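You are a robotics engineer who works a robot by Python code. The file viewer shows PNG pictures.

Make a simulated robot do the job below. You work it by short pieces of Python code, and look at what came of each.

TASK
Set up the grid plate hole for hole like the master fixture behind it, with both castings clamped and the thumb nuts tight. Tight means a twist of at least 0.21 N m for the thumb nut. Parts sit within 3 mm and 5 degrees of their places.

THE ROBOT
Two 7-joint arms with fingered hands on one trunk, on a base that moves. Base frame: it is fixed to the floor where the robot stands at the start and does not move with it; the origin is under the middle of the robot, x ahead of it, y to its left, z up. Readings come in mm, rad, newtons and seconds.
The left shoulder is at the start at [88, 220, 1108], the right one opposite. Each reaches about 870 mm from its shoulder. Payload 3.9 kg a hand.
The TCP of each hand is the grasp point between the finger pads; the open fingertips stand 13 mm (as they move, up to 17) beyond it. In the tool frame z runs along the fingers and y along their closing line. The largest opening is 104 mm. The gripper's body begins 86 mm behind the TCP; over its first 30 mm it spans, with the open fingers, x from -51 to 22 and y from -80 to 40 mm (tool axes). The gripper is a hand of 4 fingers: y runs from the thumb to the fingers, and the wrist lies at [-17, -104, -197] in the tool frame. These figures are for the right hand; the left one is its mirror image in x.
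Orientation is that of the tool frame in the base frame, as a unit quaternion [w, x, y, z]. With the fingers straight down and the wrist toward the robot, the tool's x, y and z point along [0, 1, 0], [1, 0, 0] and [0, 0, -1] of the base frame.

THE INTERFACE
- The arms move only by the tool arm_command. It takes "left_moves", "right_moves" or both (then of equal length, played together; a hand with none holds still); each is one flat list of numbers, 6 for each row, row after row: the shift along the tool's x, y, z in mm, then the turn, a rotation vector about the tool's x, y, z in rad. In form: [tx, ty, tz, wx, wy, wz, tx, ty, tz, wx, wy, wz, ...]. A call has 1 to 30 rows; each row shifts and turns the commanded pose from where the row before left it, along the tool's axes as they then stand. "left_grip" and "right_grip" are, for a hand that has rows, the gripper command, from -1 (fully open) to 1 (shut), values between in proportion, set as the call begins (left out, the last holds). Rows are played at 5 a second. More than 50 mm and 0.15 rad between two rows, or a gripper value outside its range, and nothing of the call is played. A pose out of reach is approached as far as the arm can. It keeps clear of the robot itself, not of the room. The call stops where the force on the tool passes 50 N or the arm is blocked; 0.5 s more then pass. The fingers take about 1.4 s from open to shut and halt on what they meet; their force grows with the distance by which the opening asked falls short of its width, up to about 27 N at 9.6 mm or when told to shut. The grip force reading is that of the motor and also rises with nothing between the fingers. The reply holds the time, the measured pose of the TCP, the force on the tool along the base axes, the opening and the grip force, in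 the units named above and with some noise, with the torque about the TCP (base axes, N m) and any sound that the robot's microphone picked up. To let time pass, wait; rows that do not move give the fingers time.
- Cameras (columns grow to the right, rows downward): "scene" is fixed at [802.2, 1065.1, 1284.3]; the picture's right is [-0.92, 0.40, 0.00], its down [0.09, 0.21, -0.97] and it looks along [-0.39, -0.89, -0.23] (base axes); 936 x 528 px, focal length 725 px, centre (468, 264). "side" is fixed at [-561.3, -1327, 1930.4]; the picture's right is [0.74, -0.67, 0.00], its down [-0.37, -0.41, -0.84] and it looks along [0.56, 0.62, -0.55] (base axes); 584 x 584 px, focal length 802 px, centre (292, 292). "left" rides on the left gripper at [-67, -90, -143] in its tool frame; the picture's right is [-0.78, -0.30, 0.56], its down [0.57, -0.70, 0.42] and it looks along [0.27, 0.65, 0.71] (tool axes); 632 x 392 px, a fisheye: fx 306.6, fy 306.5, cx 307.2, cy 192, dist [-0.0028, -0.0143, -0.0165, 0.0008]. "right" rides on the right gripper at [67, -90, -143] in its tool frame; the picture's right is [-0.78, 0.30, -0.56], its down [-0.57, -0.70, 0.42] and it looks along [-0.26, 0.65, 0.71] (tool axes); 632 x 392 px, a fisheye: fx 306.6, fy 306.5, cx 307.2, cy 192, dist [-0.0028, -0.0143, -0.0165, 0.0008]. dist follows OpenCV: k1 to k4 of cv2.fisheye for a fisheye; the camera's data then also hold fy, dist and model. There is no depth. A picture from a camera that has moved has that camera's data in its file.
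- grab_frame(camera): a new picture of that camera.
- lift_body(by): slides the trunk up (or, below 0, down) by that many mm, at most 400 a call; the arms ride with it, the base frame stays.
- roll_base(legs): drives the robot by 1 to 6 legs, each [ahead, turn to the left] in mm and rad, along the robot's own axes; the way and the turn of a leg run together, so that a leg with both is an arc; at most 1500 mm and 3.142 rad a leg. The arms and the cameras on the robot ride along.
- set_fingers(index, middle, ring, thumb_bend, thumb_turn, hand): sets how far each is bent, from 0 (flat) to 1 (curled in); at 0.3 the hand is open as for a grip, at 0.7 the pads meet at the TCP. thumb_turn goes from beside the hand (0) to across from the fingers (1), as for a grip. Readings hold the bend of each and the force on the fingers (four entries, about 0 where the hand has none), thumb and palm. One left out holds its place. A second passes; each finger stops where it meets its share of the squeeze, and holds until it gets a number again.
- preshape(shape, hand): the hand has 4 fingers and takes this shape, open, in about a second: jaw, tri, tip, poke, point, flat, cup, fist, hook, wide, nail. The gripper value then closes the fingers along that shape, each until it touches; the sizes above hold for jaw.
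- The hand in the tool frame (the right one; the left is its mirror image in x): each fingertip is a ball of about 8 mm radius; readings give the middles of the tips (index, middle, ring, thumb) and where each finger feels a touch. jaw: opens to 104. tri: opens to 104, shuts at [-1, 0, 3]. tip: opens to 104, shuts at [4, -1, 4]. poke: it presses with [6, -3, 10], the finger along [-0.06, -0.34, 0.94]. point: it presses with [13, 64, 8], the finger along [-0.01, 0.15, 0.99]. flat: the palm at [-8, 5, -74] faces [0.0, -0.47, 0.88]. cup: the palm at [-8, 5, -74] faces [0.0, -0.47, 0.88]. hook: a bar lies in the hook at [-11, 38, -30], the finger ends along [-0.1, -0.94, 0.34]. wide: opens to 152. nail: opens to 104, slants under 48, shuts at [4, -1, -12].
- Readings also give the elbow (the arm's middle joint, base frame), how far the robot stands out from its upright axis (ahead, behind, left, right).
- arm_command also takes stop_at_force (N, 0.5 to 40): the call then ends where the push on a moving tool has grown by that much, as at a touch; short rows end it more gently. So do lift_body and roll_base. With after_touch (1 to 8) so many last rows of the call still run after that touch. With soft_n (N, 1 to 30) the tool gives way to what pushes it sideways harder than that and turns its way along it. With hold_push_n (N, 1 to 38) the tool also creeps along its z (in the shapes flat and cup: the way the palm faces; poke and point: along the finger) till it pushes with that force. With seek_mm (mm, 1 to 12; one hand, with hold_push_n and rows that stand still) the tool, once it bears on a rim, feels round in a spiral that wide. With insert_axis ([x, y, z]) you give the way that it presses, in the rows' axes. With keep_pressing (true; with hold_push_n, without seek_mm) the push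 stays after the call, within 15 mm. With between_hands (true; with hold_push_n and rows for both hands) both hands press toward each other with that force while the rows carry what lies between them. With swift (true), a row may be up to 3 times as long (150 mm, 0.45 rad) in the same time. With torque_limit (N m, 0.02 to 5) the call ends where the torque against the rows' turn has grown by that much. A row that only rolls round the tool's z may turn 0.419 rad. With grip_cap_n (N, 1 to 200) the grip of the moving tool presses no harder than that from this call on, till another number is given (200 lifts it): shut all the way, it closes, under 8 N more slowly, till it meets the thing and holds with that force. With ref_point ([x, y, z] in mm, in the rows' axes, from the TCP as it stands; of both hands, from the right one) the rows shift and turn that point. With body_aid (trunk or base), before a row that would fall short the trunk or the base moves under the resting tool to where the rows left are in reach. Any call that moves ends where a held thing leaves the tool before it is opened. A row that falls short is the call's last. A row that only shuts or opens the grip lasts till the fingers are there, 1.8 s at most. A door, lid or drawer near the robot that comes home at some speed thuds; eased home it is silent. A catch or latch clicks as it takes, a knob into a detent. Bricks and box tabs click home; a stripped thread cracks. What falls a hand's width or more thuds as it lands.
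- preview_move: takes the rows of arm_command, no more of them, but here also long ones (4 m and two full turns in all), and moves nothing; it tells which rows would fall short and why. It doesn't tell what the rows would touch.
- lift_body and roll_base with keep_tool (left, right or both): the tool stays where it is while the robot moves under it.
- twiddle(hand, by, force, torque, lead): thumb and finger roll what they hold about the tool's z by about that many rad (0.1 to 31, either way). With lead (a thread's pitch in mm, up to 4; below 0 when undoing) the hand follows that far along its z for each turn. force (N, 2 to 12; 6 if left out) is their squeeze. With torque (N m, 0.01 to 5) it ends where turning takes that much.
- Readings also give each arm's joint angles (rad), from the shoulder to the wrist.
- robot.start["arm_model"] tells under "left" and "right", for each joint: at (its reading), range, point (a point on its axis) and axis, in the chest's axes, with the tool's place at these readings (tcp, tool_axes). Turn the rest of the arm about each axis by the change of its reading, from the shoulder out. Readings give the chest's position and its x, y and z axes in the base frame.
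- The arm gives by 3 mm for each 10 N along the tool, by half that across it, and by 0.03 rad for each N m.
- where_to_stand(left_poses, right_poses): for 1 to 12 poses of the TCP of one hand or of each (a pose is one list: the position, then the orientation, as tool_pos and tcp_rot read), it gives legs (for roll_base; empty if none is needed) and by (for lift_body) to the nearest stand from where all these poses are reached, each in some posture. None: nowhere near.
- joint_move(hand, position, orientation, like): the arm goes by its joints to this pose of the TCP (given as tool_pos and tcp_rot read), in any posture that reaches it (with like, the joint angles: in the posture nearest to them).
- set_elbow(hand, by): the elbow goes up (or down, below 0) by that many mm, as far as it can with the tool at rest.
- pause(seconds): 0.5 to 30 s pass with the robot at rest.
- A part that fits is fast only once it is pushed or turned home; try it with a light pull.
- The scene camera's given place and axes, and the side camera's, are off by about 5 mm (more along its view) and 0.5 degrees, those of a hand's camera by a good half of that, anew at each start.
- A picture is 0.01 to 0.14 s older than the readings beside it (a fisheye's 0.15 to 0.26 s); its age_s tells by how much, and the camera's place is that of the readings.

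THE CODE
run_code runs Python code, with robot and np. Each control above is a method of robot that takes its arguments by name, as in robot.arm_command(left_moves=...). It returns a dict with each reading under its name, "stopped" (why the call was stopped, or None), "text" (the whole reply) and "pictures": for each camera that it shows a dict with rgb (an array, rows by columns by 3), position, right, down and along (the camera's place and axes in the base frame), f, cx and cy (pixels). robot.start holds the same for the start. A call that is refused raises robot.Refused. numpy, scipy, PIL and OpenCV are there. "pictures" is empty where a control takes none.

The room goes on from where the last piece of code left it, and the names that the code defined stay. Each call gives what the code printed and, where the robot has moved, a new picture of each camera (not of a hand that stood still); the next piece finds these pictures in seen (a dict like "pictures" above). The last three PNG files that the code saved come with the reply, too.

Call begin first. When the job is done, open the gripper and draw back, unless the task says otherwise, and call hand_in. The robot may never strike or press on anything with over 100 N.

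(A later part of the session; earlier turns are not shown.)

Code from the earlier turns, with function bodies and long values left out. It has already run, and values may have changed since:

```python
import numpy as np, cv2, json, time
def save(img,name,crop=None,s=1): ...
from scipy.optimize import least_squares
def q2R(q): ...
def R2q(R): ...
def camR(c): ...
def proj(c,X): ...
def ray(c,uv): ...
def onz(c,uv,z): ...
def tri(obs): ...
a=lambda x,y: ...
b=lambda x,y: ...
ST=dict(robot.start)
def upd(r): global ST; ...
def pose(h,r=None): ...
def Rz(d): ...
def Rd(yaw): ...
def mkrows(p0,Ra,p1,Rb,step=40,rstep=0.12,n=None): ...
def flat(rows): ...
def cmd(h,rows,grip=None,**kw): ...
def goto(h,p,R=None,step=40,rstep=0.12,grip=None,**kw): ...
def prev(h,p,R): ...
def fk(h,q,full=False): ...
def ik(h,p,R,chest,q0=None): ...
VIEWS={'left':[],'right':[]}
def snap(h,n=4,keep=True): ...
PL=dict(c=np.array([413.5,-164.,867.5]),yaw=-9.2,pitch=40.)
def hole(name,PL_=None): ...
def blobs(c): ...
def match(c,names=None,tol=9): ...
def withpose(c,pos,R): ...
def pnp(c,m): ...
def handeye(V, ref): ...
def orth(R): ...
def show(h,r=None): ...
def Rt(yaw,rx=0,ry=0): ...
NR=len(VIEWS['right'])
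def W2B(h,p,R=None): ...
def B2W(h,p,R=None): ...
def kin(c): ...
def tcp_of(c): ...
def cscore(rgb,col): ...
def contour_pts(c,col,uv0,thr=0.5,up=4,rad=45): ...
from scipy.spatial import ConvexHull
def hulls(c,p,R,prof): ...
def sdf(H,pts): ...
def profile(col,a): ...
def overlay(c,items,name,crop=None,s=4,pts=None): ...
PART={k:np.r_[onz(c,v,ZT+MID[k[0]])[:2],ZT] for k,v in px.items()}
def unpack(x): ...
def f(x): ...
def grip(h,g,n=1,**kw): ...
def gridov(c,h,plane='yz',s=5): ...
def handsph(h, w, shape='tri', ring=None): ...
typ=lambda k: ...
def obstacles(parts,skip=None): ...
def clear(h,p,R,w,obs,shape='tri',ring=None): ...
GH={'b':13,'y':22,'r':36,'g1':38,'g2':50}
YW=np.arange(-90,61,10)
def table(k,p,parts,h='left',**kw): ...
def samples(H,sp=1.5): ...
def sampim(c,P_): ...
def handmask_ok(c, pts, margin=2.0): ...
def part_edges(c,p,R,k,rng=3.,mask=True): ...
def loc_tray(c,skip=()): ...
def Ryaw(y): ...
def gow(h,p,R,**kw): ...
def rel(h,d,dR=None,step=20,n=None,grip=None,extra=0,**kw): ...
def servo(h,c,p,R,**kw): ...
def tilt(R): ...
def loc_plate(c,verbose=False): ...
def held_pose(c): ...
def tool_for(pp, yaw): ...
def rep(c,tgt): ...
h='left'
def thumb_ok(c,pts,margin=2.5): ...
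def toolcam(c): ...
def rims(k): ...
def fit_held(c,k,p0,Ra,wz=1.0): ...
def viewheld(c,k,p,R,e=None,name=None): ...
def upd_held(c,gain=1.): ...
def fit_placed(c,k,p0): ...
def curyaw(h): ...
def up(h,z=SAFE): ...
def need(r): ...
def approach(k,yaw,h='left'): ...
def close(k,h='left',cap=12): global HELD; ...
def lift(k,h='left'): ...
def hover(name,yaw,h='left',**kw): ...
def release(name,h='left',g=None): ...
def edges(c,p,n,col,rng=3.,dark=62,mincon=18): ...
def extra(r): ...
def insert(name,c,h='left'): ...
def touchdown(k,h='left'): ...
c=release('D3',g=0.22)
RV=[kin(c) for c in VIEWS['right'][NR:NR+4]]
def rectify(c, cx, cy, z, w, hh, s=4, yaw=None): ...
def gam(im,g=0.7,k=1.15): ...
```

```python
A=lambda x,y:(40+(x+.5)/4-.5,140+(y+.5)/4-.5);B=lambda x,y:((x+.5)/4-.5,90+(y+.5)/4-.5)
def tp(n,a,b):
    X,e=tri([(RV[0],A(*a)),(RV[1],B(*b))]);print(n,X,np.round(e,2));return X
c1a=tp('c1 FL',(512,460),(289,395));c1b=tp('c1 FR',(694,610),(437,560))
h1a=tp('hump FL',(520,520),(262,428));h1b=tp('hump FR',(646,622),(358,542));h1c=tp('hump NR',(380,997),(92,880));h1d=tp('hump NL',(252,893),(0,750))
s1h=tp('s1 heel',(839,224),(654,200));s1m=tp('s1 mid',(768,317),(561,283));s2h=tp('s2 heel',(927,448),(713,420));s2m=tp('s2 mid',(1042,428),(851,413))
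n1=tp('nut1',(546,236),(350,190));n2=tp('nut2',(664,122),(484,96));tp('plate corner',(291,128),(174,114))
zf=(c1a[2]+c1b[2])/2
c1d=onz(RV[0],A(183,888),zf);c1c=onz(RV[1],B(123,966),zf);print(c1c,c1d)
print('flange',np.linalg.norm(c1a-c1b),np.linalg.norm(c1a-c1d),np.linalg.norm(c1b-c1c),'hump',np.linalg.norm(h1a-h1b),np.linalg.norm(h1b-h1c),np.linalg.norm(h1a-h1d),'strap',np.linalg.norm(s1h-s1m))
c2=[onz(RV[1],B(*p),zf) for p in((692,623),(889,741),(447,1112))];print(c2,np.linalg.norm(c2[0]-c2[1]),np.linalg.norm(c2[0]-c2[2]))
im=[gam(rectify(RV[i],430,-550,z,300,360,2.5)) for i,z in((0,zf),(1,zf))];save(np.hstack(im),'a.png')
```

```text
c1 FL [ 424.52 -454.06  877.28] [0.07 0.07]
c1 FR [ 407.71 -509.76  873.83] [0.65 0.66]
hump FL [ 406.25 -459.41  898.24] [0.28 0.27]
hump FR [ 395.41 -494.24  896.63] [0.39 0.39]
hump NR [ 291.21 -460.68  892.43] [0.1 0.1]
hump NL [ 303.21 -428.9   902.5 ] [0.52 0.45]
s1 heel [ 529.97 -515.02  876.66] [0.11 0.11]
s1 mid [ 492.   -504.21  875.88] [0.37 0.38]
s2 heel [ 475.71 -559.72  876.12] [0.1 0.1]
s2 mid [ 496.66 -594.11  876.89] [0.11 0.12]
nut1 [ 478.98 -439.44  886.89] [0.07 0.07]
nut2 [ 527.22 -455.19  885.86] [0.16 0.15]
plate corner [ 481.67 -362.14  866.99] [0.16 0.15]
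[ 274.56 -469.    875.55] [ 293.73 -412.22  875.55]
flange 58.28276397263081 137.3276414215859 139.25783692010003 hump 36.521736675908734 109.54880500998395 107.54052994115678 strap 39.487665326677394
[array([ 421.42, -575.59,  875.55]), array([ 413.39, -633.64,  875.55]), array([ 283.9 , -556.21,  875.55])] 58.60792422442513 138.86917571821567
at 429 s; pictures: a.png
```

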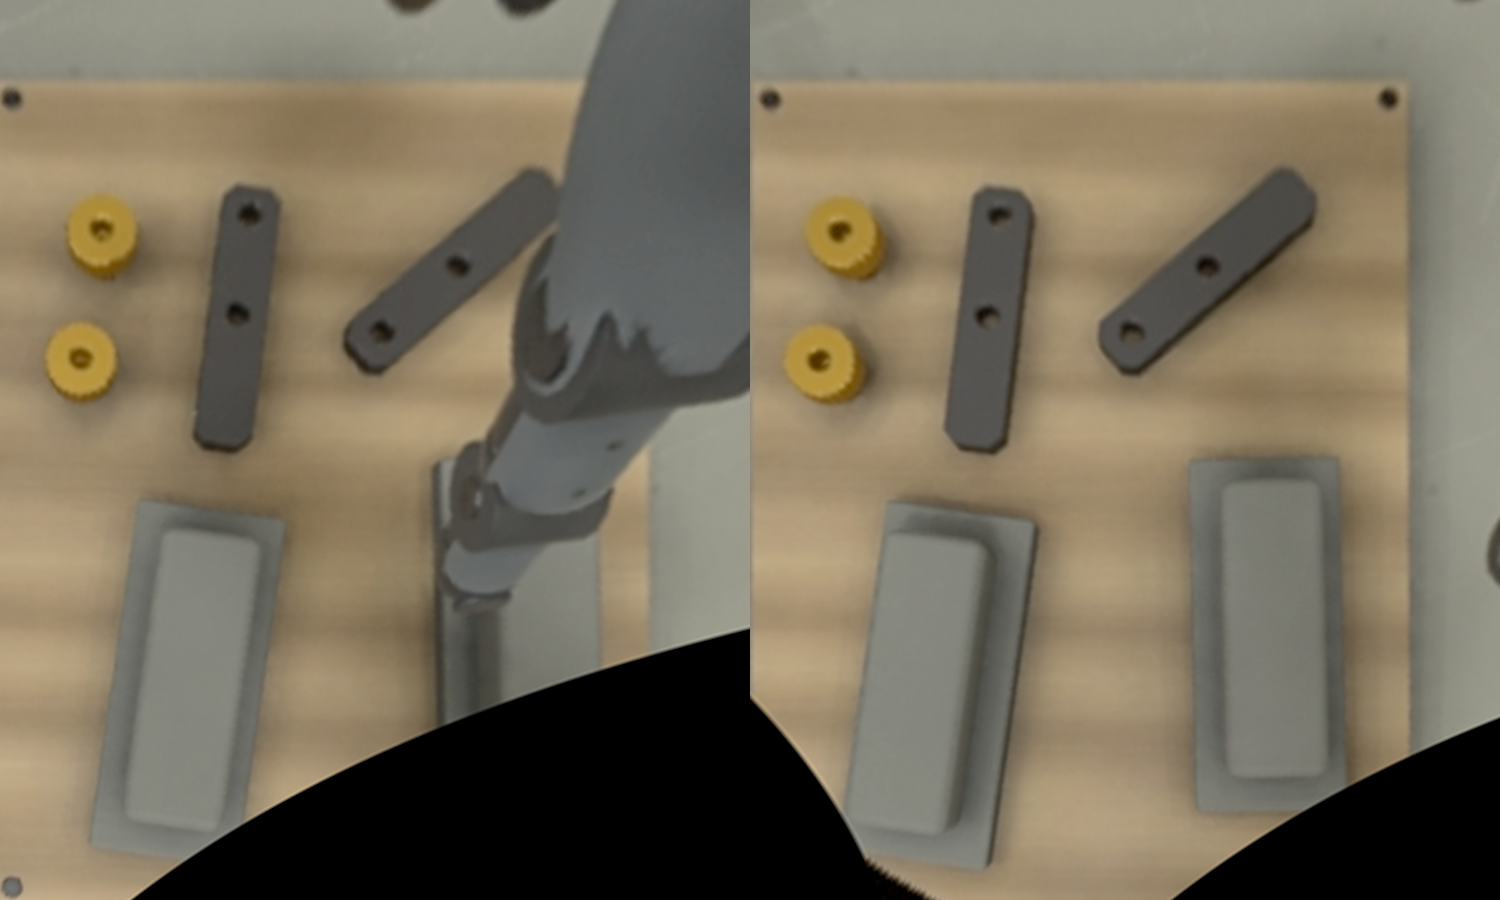

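```python
need(gow('left',[440,230,1040],Ryaw(-30)))
h='right';ZR=866.0
CAST={'c1':[np.array([350.1,-461.3,ZR]),-17.4],'c2':[np.array([348.6,-594.9,ZR]),-8.0]}
def boxpts(lx,ly,z0,z1): return np.array([[sx*lx/2,sy*ly/2,z] for z in(z0,z1) for sx,sy in((1,1),(1,-1),(-1,-1),(-1,1))],float)
def dens(X,n=14):
    E=[(0,1),(1,2),(2,3),(3,0),(4,5),(5,6),(6,7),(7,4),(0,4),(1,5),(2,6),(3,7)]
    return [np.linspace(X[a],X[b],n) for a,b in E]
def castlines(c,p,R):
    return [proj(c,l@R.T+p) for l in dens(boxpts(140,60,0,10))+dens(boxpts(112,38,10,32))]
def ovl(c,lines,name,crop=None,s=3,pts=None,g=0.75):
    c=dict(c);c['rgb']=gam(c['rgb'],g,1.1);return overlay(c,[np.vstack([l,l[::-1]]) for l in lines],name,crop,s,pts)
p,a=CAST['c1'];Rg=Rd(a+90)
print(prev(h,p+[0,0,130],Rg))
need(gow(h,p+[0,0,130],Rg,grip=-0.15));need(gow(h,p+Rg@[12,0,0]+[0,0,70],Rg,step=20));c=kin(snap(h));show(h)
ovl(c,castlines(c,p,Rz(a)),'a.png',(120,100,480,392),4);
```

```text
every row is in reach
right fingertips at the last pose, as now bent (base frame): [[355.0, -401.0, 993.0], [377.0, -407.0, 992.0], [400.0, -414.0, 996.0], [331.0, -519.0, 995.0]]
right t 436.5 p [ 340.1 -458.3  936. ] yaw 73.09 z [0.0, 0.002] F [-0.1, -0.5, 0.7] M [0.02, 0.0, 0.05] gap 59.4 gf 0.1 J [ 0.02  0.99  0.26  1.91  1.64 -1.64 -0.97] elb [-12.0, -544.0, 1043.0]
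at 437 s; pictures: scene, right, left, side, a.png
```

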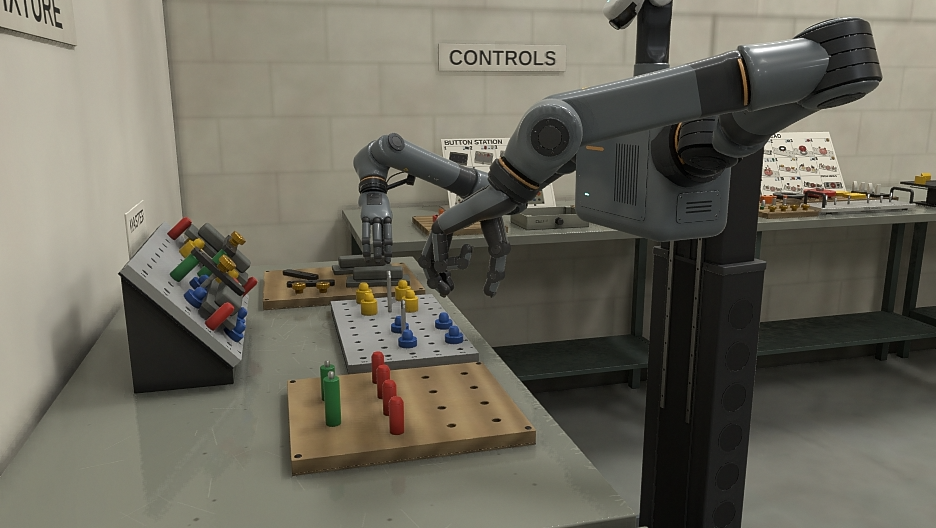

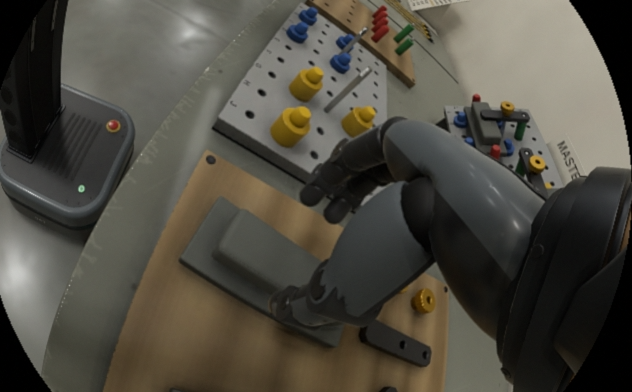

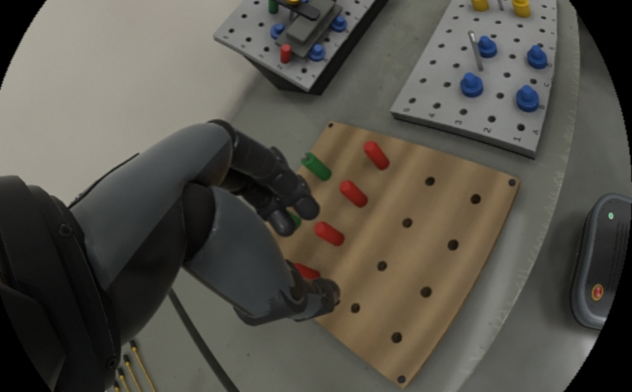

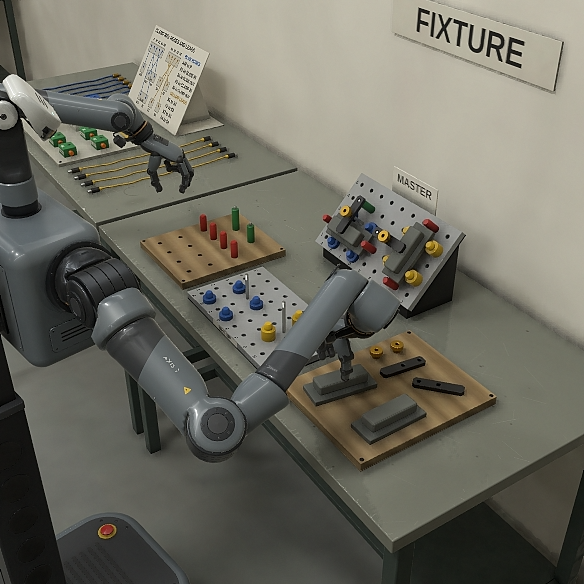

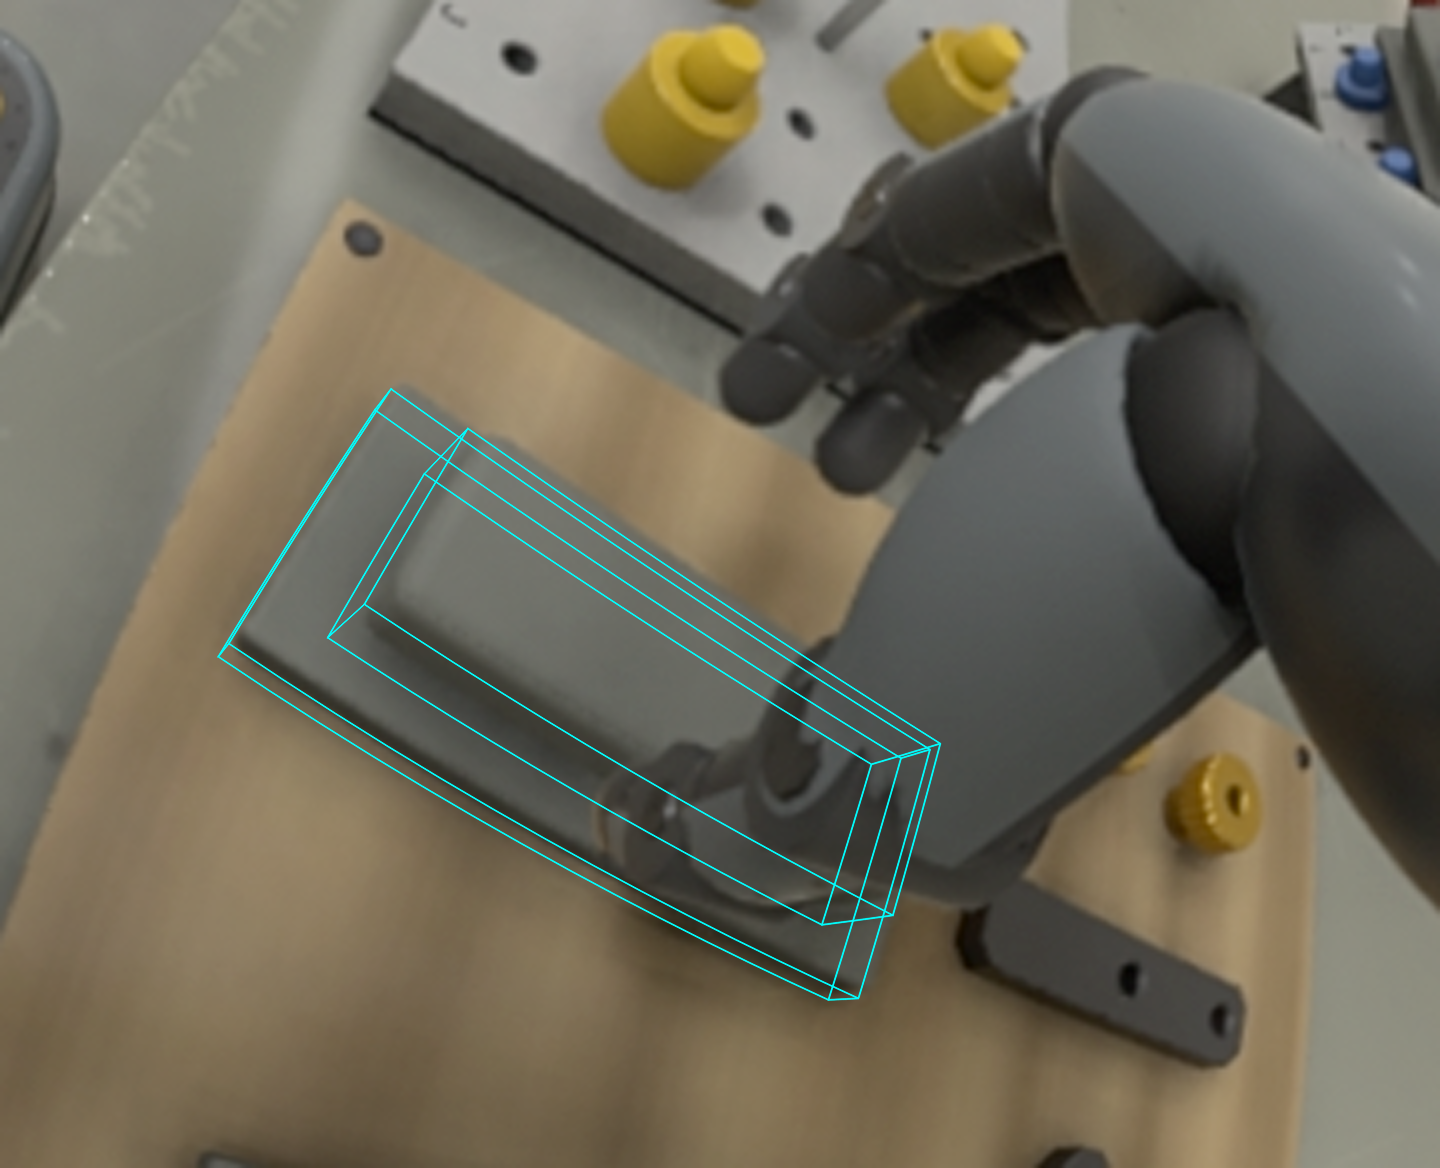

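```python
_cs=cscore
def cscore(rgb,col):
    if col=='grey':
        f=rgb.astype(np.float32);s=f.sum(-1)+15;return 1-((f[...,0]-f[...,2])/s-0.04)/0.14
    return _cs(rgb,col)
CD=[140.,60.,10.,112.,38.,32.]
def casthulls(c,p,R,D=None):
    D=D or CD;H=[]
    for X in(boxpts(D[0],D[1],0,D[2]),np.vstack([boxpts(D[3],D[4],D[2],D[5]-3),boxpts(D[3]-6,D[4]-6,D[5]-3,D[5])])):
        L_=np.vstack(dens(X[:8],10)+(dens(X[8:],10) if len(X)>8 else []));uv=proj(c,L_@R.T+p);H.append(uv[ConvexHull(uv).vertices])
    return H
def seg_samples(c,segs,p,R,sp=2.):
    # segs: (a,b,outward) in the part frame -> pixel points, normals, 3D points, 3D directions
    P_=[];N_=[];X_=[];D_=[]
    for a,b,o in segs:
        a,b,o=[np.array(t,float) for t in(a,b,o)];n=max(int(np.linalg.norm(b-a)/sp),3);X=np.linspace(a,b,n+4)[2:-2];d=(b-a)/np.linalg.norm(b-a)
        u=proj(c,X@R.T+p);t=proj(c,(X+d*.1)@R.T+p)-u;t/=np.linalg.norm(t,axis=1)[:,None];nn=np.stack([t[:,1],-t[:,0]],1)
        sg=np.sign(((proj(c,(X+o*.5)@R.T+p)-u)*nn).sum(1));P_.append(u);N_.append(nn*sg[:,None]);X_.append(X)
    return np.vstack(P_),np.vstack(N_),np.vstack(X_)
def box_sil(c,p,R,lx,ly,z1,both=False):
    e=R.T@(c['position']-p);S_=[]
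    for ax,sg in((0,1),(0,-1),(1,1),(1,-1)):
        hl=(lx/2,ly/2);vis=e[ax]*sg>hl[ax];o=np.zeros(3);o[ax]=sg
        for z in([0]+([z1] if both else []) if vis else [z1]):
            a=o*hl[ax];a[1-ax]=-hl[1-ax];a[2]=z;b=a.copy();b[1-ax]*=-1;S_.append((a,b,o))
    return S_
def measure(c,u,n,col,rng,**kw):
    idx=[];E=[]
    ts=np.arange(-rng-2.5,rng+2.51,0.25);I=sampim(c,u[:,None,:]+ts[None,:,None]*n[:,None,:])
    for i in range(len(u)):
        if not(8<u[i,0]<612 and 4<u[i,1]<387):continue
        L_=I[i];g=np.linalg.norm(L_[:-8]-L_[8:],axis=1)
        if col: sc=cscore(L_,col);g=g*np.clip(sc[:-8]-sc[8:],0,1)**0.5
        k=int(np.argmax(g[6:-6]))+10;a=L_[k-10:k-6].mean(0);b=L_[k+7:k+11].mean(0)
        if col and cscore(a,col)-cscore(b,col)<0.25:continue
        if np.linalg.norm(a-b)<kw.get('mincon',10):continue
        t=np.clip((L_[k-8:k+9]-b)@(a-b)/((a-b)@(a-b)),-0.1,1.1)
        idx.append(i);E.append(u[i]+n[i]*(ts[k-8]-0.125+0.25*t.sum()))
    return np.array(idx,int),np.array(E).reshape(-1,2)
def cast_obs(c,p,R,rng,col='grey',both=False,extra_ok=None):
    u,n,X=seg_samples(c,box_sil(c,p,R,CD[0],CD[1],CD[2],both),p,R)
    ok=handmask_ok(c,u,4)&(sdf(casthulls(c,p,R)[1:],u)>2.5)
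    if extra_ok is not None: ok&=extra_ok(u)
    u,n,X=u[ok],n[ok],X[ok];i,E=measure(c,u,n,col,rng);return X[i],n[i],E
def fit_cast_tray(c,p,a,wz=0.5):
    x=np.zeros(4);mk=lambda x:(p+x[:3],Rz(a+x[3]))
    for rng in(6,3,2):
        X,n,E=cast_obs(c,*mk(x),rng)
        def f(x):
            p_,R_=mk(x);return np.r_[((proj(c,X@R_.T+p_)-E)*n).sum(1)*0.3,x*[.02,.02,wz,.02]]
        s=least_squares(f,x,loss='soft_l1',f_scale=.15);x=s.x
    return p+x[:3],a+x[3],E,np.median(np.abs(s.fun))/.3
for cc_,k in((RV[0],'c1'),(RV[1],'c1'),(RV[1],'c2'),(c,'c1')):
    for wz in(0.5,0.001):
        pp_,aa,E,e=fit_cast_tray(cc_,*CAST[k],wz);print(k,pp_,round(aa,2),len(E),round(e,2))
pp_,aa,E,e=fit_cast_tray(c,*CAST['c1']);ovl(c,castlines(c,pp_,Rz(aa)),'a.png',(150,170,380,370),5,E);
```

```text
c1 [ 349.58 -460.89  868.08] -17.41 175 0.39
c1 [ 349.58 -460.86  868.68] -17.44 175 0.36
c1 [ 349.85 -457.56  866.73] -17.33 117 0.13
c1 [ 349.7  -457.68  867.44] -17.33 118 0.08
c2 [ 347.88 -594.27  869.78] -7.8 181 0.4
c2 [ 347.81 -594.18  870.22] -7.84 181 0.36
c1 [ 352.47 -457.86  866.28] -16.09 81 0.45
c1 [ 352.25 -458.36  867.81] -16.02 80 0.39
at 437 s; pictures: a.png
```

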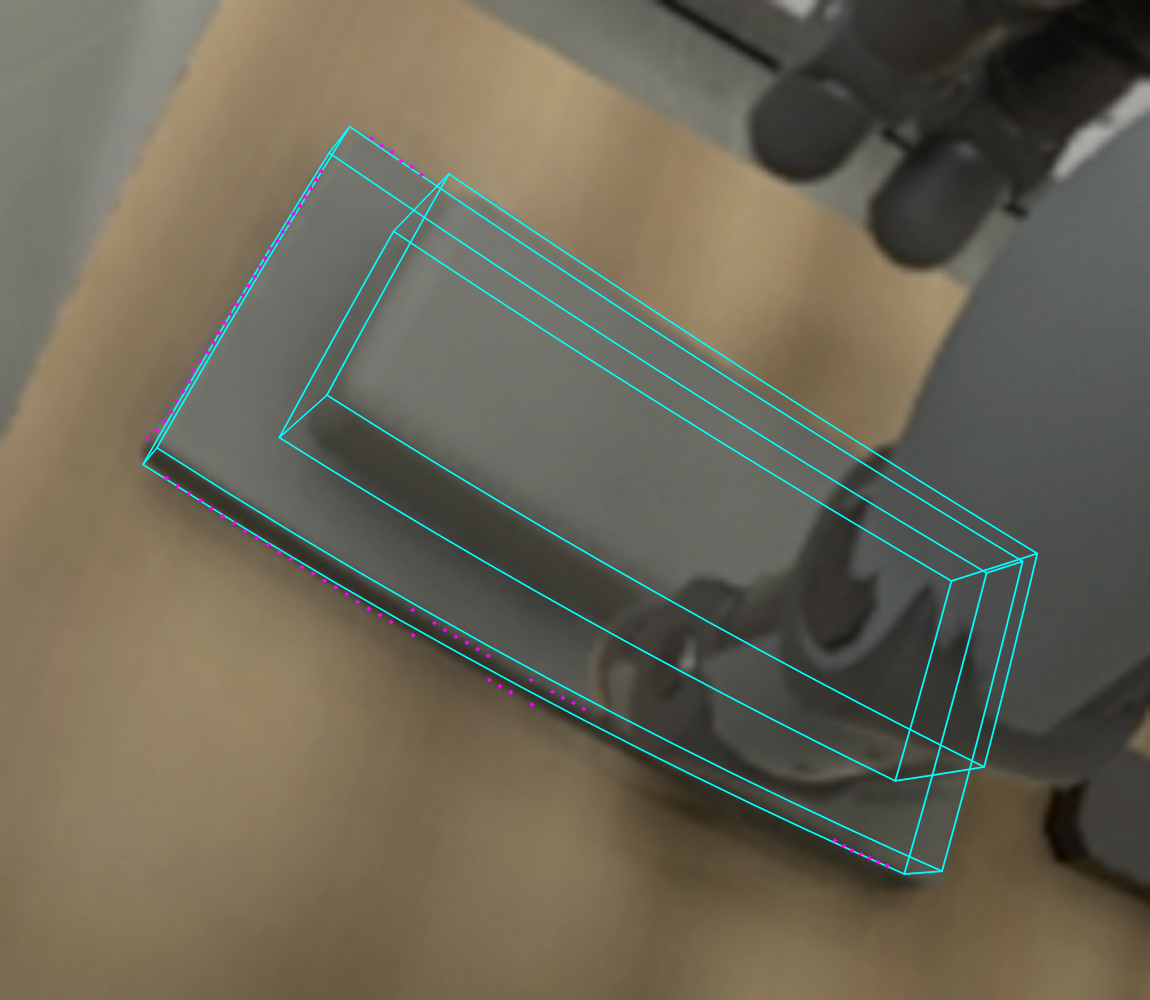

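```python
CD[3:5]=[110.,36.]
def castlines(c,p,R):
    return [proj(c,l@R.T+p) for l in dens(boxpts(CD[0],CD[1],0,CD[2]))+dens(boxpts(CD[3],CD[4],CD[2],CD[5]))]
p=np.array([351.5,-458.6,867.5]);a=-17.3;CAST['c1']=[p,a];Rg=Rd(a+90)
servo(h,c,p+Rg@[10,0,0]+[0,0,55],Rg);r=rel(h,[0,0,-29],step=5,stop_at_force=4);c=kin(snap(h));show(h);print(tcp_of(c)[0]-p)
r=grip(h,1,n=4,grip_cap_n=200);show(h);print(r['right_fingertips'],r['right_finger forces'],r.get('right_touch'))
cg=kin(snap(h));print(ST['right_mean force'],ST['right_fingertips'],ST['right_finger forces'])
ovl(cg,castlines(cg,p,Rz(a)),'a.png',(130,130,400,370),4);
```

```text
right t 439.9 p [ 342.  -458.7  897. ] yaw 73.20 z [-0.001, -0.008] F [0.5, 0.9, 0.4] M [0.02, -0.01, -0.03] gap 59.4 gf 0.0 J [ 0.01  0.96  0.19  1.87  1.58 -1.58 -1.03] elb [-18.0, -536.0, 1033.0]
[-10.23   1.78  27.03]
right t 441.7 p [ 341.9 -458.9  896.8] yaw 73.20 z [-0.001, -0.008] F [-0.8, 0.1, 0.1] M [-0.01, -0.01, 0.03] gap 28.8 gf 27.1 J [ 0.01  0.96  0.19  1.87  1.58 -1.58 -1.03] elb [-18.0, -536.0, 1032.0]
[[8.6, 22.6, 3.9], [-10.7, 23.1, 3.5], [-31.0, 21.7, 0.4], [-0.2, -26.2, 3.2]] [15.3, 7.2, 3.5, 0.0, 26.4, 0.0] [[9.7, 17.5, 4.3], [-10.2, 16.7, 3.5], [-31.0, 17.6, -0.1], [-0.7, -20.7, 3.7]]
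[-0.36, 0.19, 0.01] [[8.6, 22.6, 3.9], [-10.7, 23.1, 3.5], [-31.0, 21.7, 0.4], [-0.2, -26.2, 3.2]] [15.4, 7.1, 3.6, 0.1, 26.4, 0.0]
at 442 s; pictures: scene, right, side, a.png
```

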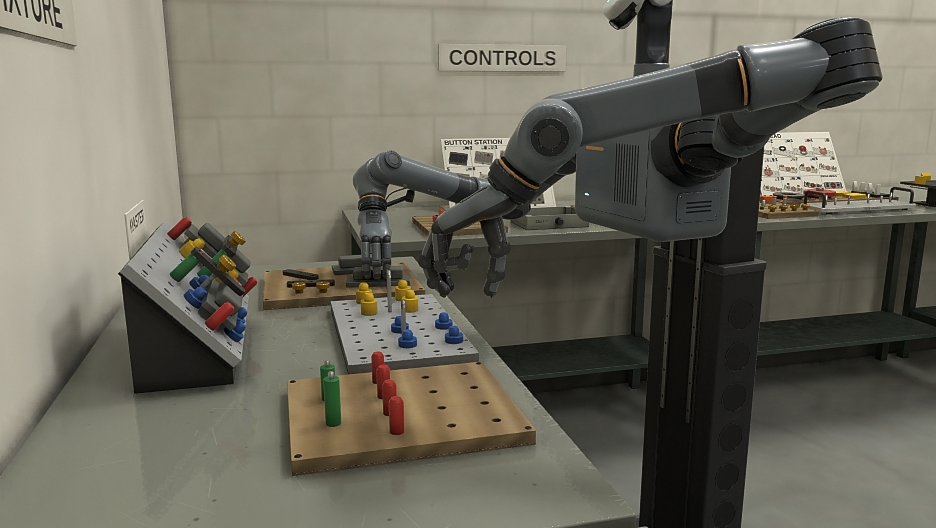

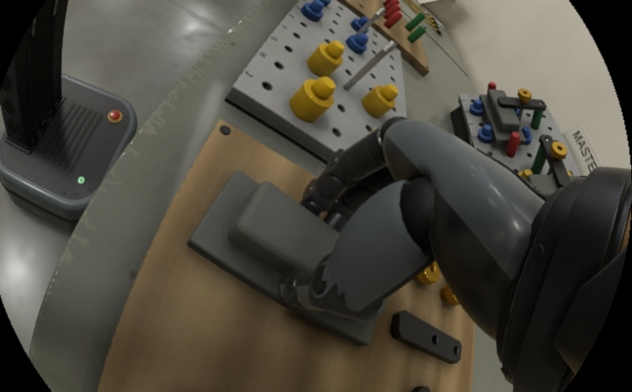

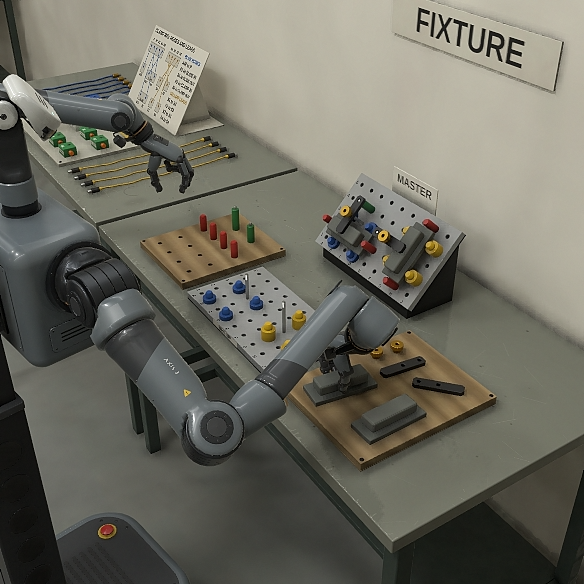

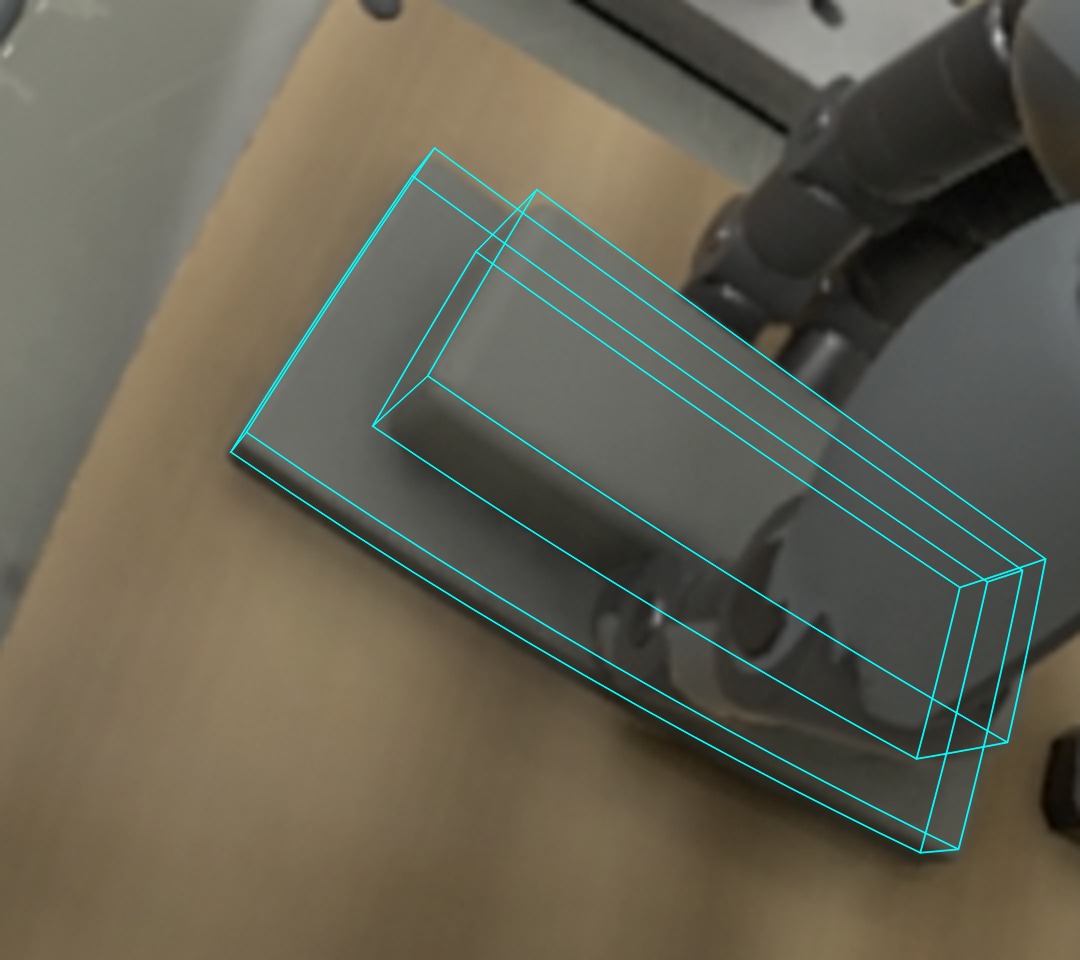

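```python
r=rel(h,[0,0,10],step=2);c=kin(snap(h));show(h);print(ST['right_mean force'],ST['right_fingertips'],ST['right_finger forces'])
pg,Rg_=tcp_of(cg);hp=Rg_.T@(p-pg);hR=Rg_.T@Rz(a);print(hp)
ovl(c,castlines(toolcam(c),hp,hR),'a.png',(130,130,400,370),4);
```

```text
right t 444.1 p [ 343.1 -458.1  907.1] yaw 73.21 z [-0.003, -0.006] F [0.9, 1.3, -4.9] M [0.02, 0.05, 0.03] gap 28.1 gf 26.9 J [ 0.01  0.96  0.2   1.88  1.59 -1.6  -1.01] elb [-14.0, -537.0, 1034.0]
[0.23, 0.27, -5.55] [[8.6, 22.6, 3.9], [-11.1, 22.0, 4.5], [-31.0, 21.7, 0.4], [-0.2, -26.2, 3.2]] [15.3, 7.0, 3.4, 0.1, 25.6, 0.1]
[-10.3    1.76  26.83]
at 444 s; pictures: scene, right, side, a.png
```

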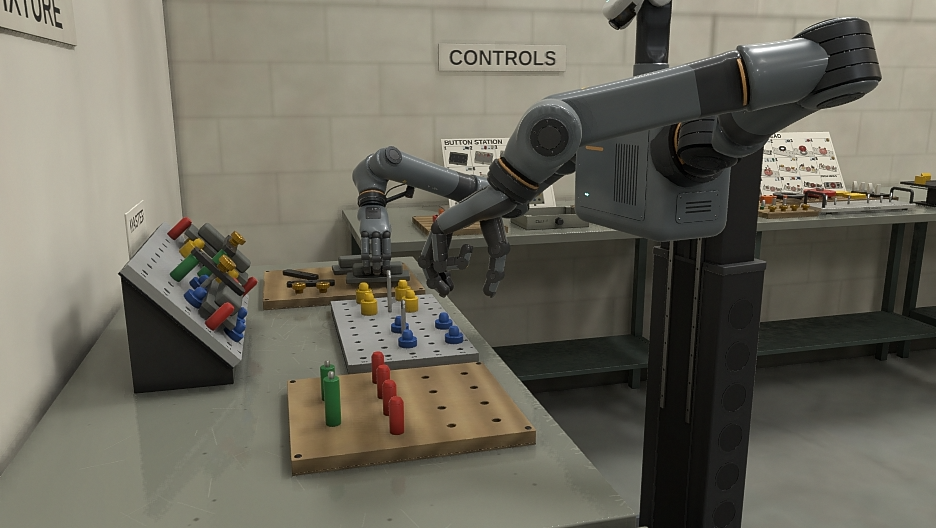

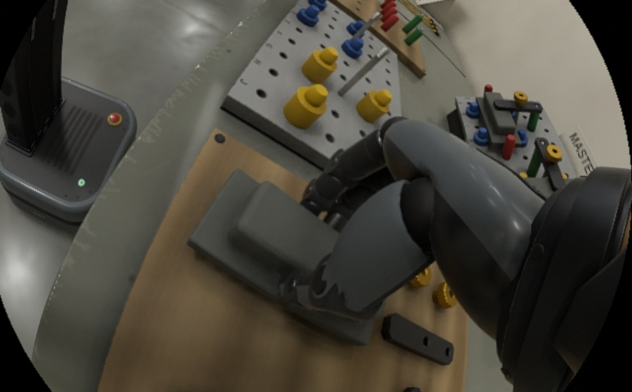

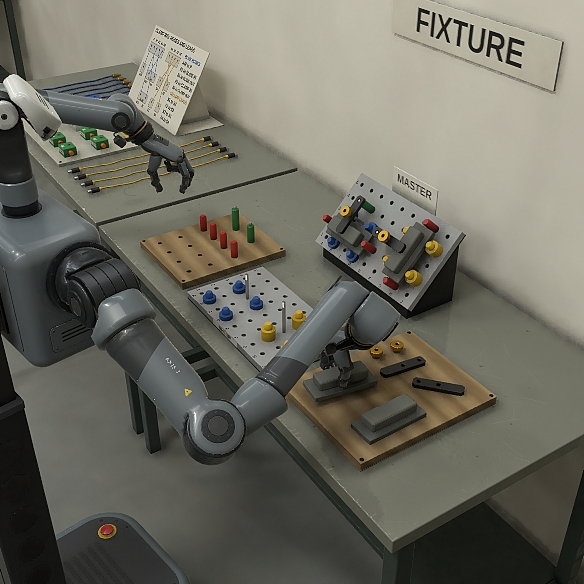

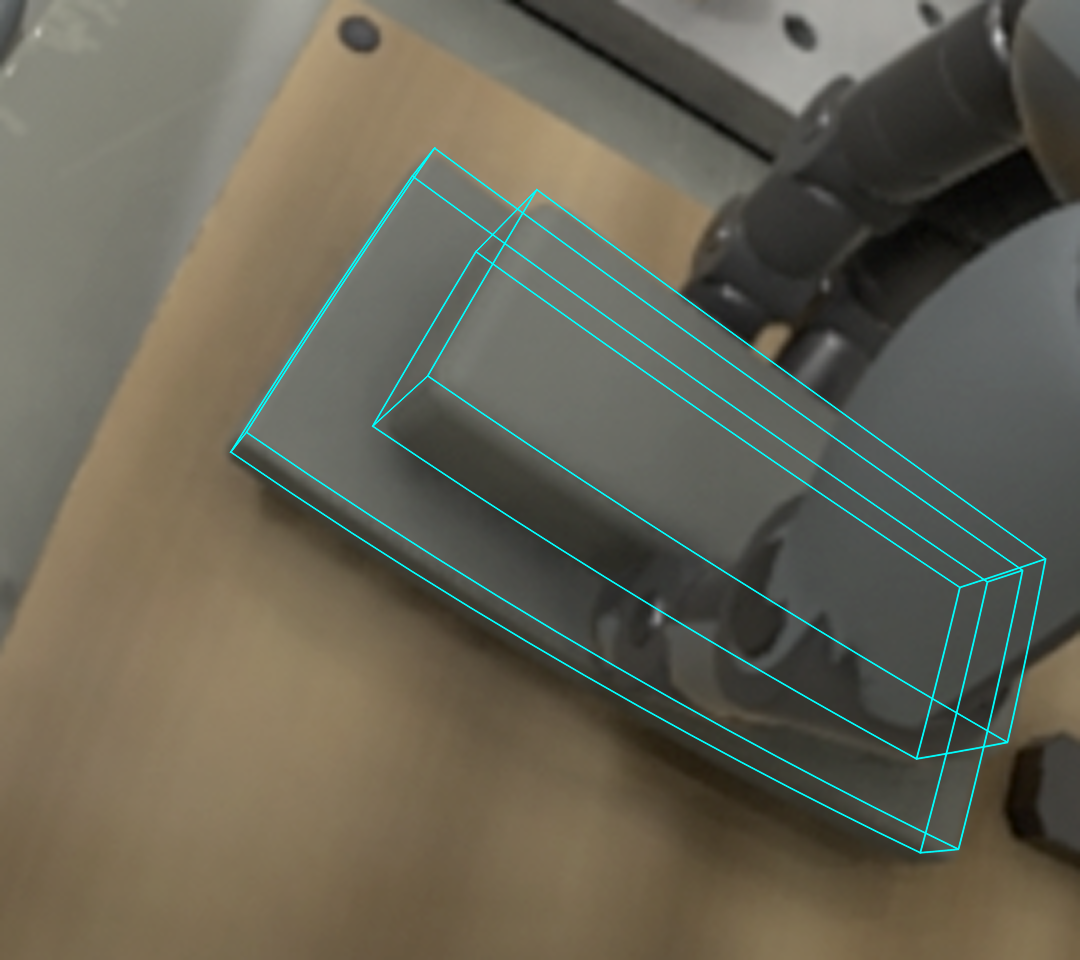

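```python
r=upd(robot.set_fingers(hand=h,middle=0.0));print(r['right_fingertips'],r['right_finger forces'],r['right_bend'],r['right_shape'],extra(r))
upd(robot.pause(seconds=3));c=kin(snap(h));show(h);print(ST['right_mean force'],ST['right_fingertips'],ST['right_finger forces'],ST['right_bend'])
ovl(c,castlines(toolcam(c),hp,hR),'a.png',(130,90,420,370),4);
```

```text
[[9.5, 24.1, 4.3], [-11.1, 78.9, -1.1], [-31.7, 25.1, 0.8], [1.0, -24.6, 3.1]] [17.4, 0.0, 5.4, 0.0, 22.7, 0.0] [0.57, 0.18, 0.58, 0.6, 1.0] fingers []
right t 449.3 p [ 343.1 -458.1  907. ] yaw 73.21 z [-0.003, -0.006] F [-0.3, -0.1, -4.6] M [-0.02, 0.07, 0.0] gap 33.9 gf 23.1 J [ 0.01  0.96  0.2   1.88  1.59 -1.6  -1.01] elb [-14.0, -537.0, 1034.0]
[0.06, -0.27, -4.82] [[9.5, 24.1, 4.3], [-11.1, 78.9, -1.1], [-31.7, 25.1, 0.8], [1.0, -24.6, 3.1]] [17.3, 0.0, 5.4, 0.1, 22.8, 0.1] [0.57, 0.18, 0.58, 0.6, 1.0]
at 449 s; pictures: scene, right, side, a.png
```

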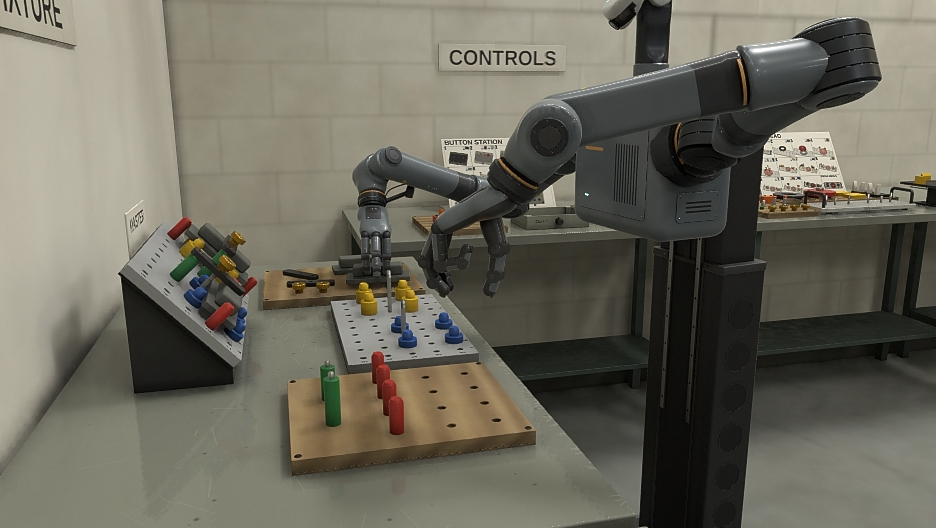

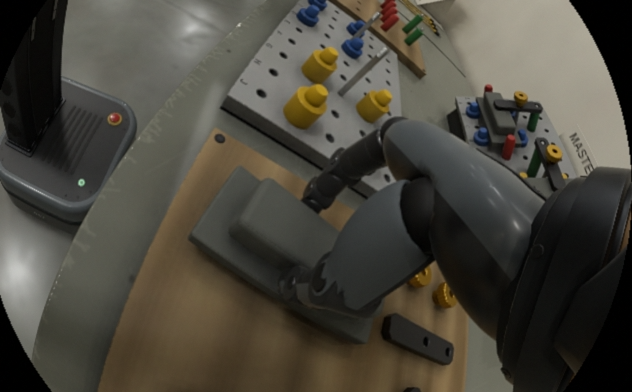

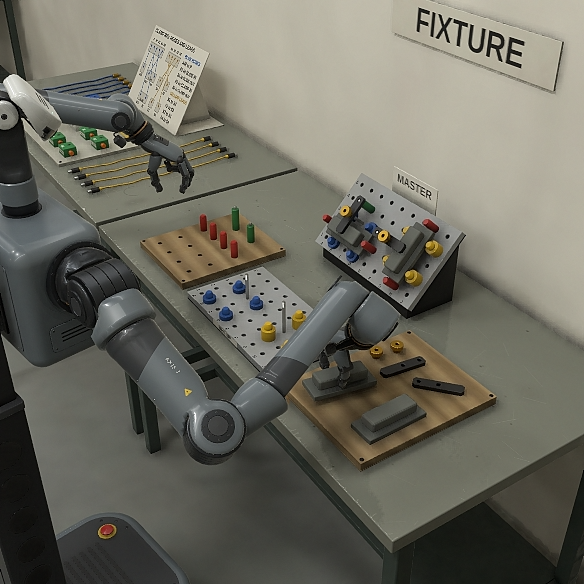

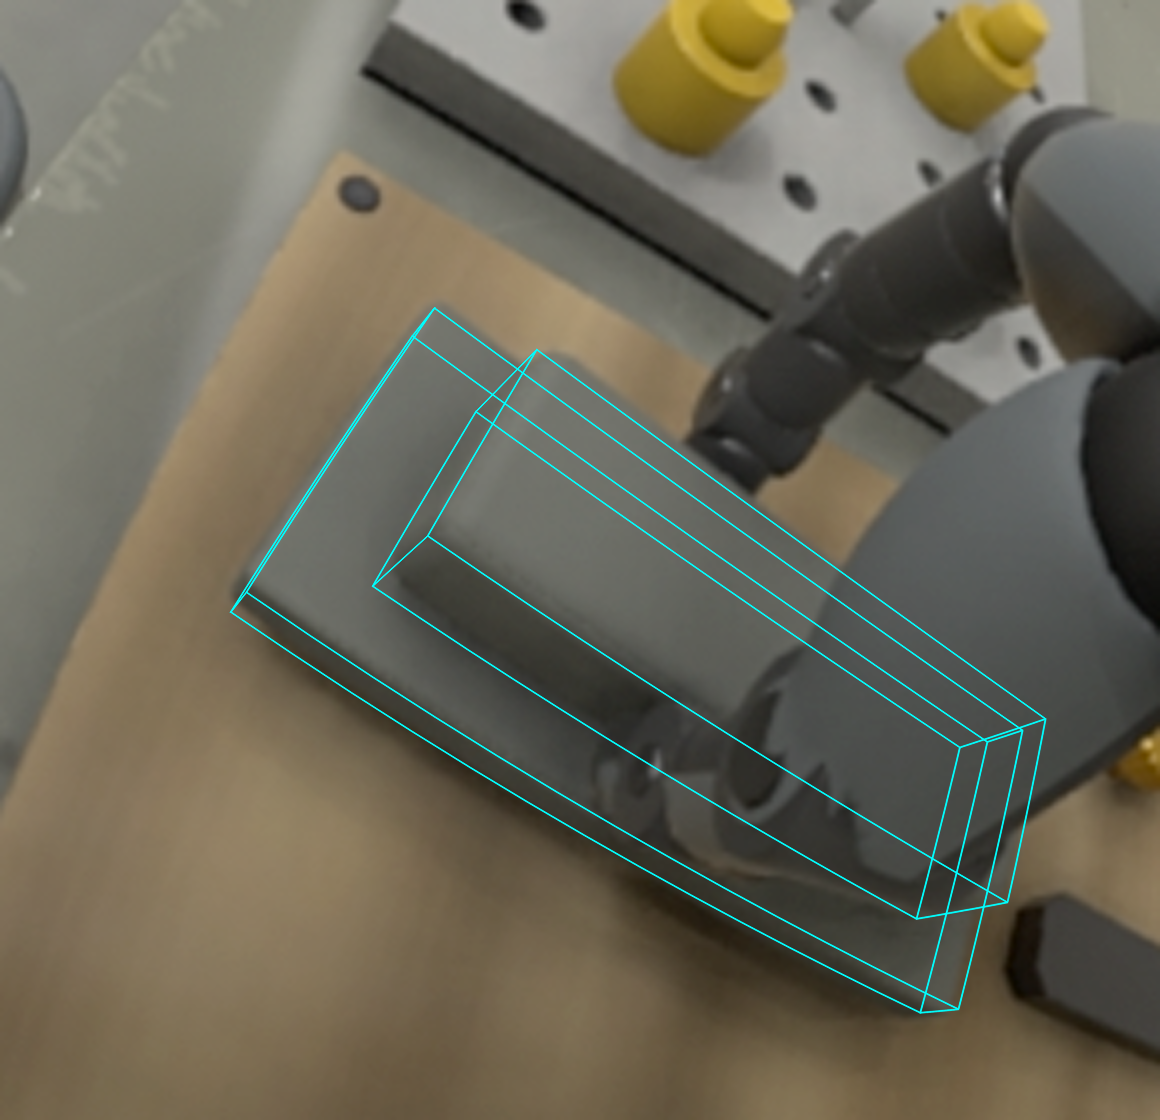

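```python
r=upd(robot.set_fingers(hand=h,middle=0.0));print(r['right_fingertips'],r['right_bend'])
r=rel(h,[0,0,-14],step=1.5,stop_at_force=5);show(h)
r=upd(robot.set_fingers(hand=h,index=0.5,ring=0.5,thumb_bend=0.5));print(r['right_fingertips'],r['right_finger forces'],r['right_bend']);show(h)
need(rel(h,[0,0,60],step=10));c=kin(snap(h));print(fit_cast_tray(c,*CAST['c1'])[:2])
up(h,1050);need(goto(h,(300,-620,1100),Rt(10)));show(h)
h='left'
pp={k:v.copy() for k,v in PART.items()};print('yaw  ',YW.tolist())
for k,n in [('r1','H1'),('r2','H5'),('r3','E2'),('r4','A2')]:
    print(k,'pick',table(k,pp[k],pp));pp[k]=hole(n);print('   ',n,table(k,pp[k],pp))
```

```text
[[9.5, 24.1, 4.3], [-10.8, 101.0, -15.3], [-31.7, 25.1, 0.8], [1.0, -24.6, 3.1]] [0.57, 0.04, 0.58, 0.6, 1.0]
STOPPED: stopped in row 10 (right hand): the force on the tool changed by as much as was asked; the commanded pose now lies on the row's line, as far along as the tool got
right t 453.1 p [ 341.5 -459.5  896.5] yaw 73.32 z [0.001, -0.006] F [0.6, -0.6, -4.7] M [0.01, -0.11, -0.02] gap 33.9 gf 23.1 J [ 0.    0.96  0.19  1.87  1.58 -1.58 -1.03] elb [-18.0, -536.0, 1034.0]
[[10.2, 33.6, 4.3], [-11.1, 105.8, -20.0], [-32.3, 34.3, 1.9], [-4.1, -35.9, 1.4]] [0.1, 0.1, 0.0, 0.1, 0.0, 0.0] [0.49, 0.0, 0.49, 0.42, 1.0]
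right t 454.0 p [ 341.8 -459.3  895.9] yaw 73.20 z [0.001, -0.008] F [0.3, -0.4, 0.6] M [-0.01, 0.01, 0.02] gap 56.7 gf 0.1 J [ 0.    0.96  0.19  1.87  1.58 -1.58 -1.03] elb [-19.0, -536.0, 1029.0]
(array([ 351.25, -455.02,  867.05]), np.float64(-17.09023552099316))
right t 460.5 p [ 297.5 -620.5 1097.1] yaw 9.82 z [-0.005, 0.004] F [-0.8, 0.8, 0.0] M [0.02, -0.02, 0.03] gap 54.5 gf 0.1 J [-0.24  1.13  0.84  1.97  1.44 -1.61 -0.12] elb [-78.0, -565.0, 1091.0]
yaw   [-90, -80, -70, -60, -50, -40, -30, -20, -10, 0, 10, 20, 30, 40, 50, 60]
r1 pick [10, 11, 13, 17, 21, 26, 24, 21, 21, 21, 20, 19, 17, 15, 9, 3]
    H1 [10, 7, 2, 1, 3, 2, 1, 3, 8, 10, 7, 2, 1, 3, 2, 1]
r2 pick [10, 11, 13, 17, 21, 21, 18, 17, 19, 17, 18, 19, 17, 15, 9, 3]
    H5 [11, 15, 15, 13, 12, 12, 13, 15, 17, 20, 17, 15, 13, 12, 12, 13]
r3 pick [10, 11, 13, 17, 20, 19, 20, 15, 11, 11, 13, 11, 12, 15, 9, 3]
    E2 [24, 22, 21, 19, 18, 18, 19, 21, 20, 16, 12, 9, 8, 10, 9, 8]
r4 pick [30, 29, 30, 25, 21, 21, 23, 20, 21, 25, 32, 39, 47, 54, 59, 62]
    A2 [16, 12, 9, 8, 10, 9, 8, 10, 13, 17, 22, 21, 19, 18, 18, 19]
at 460 s; pictures: scene, right, side
```

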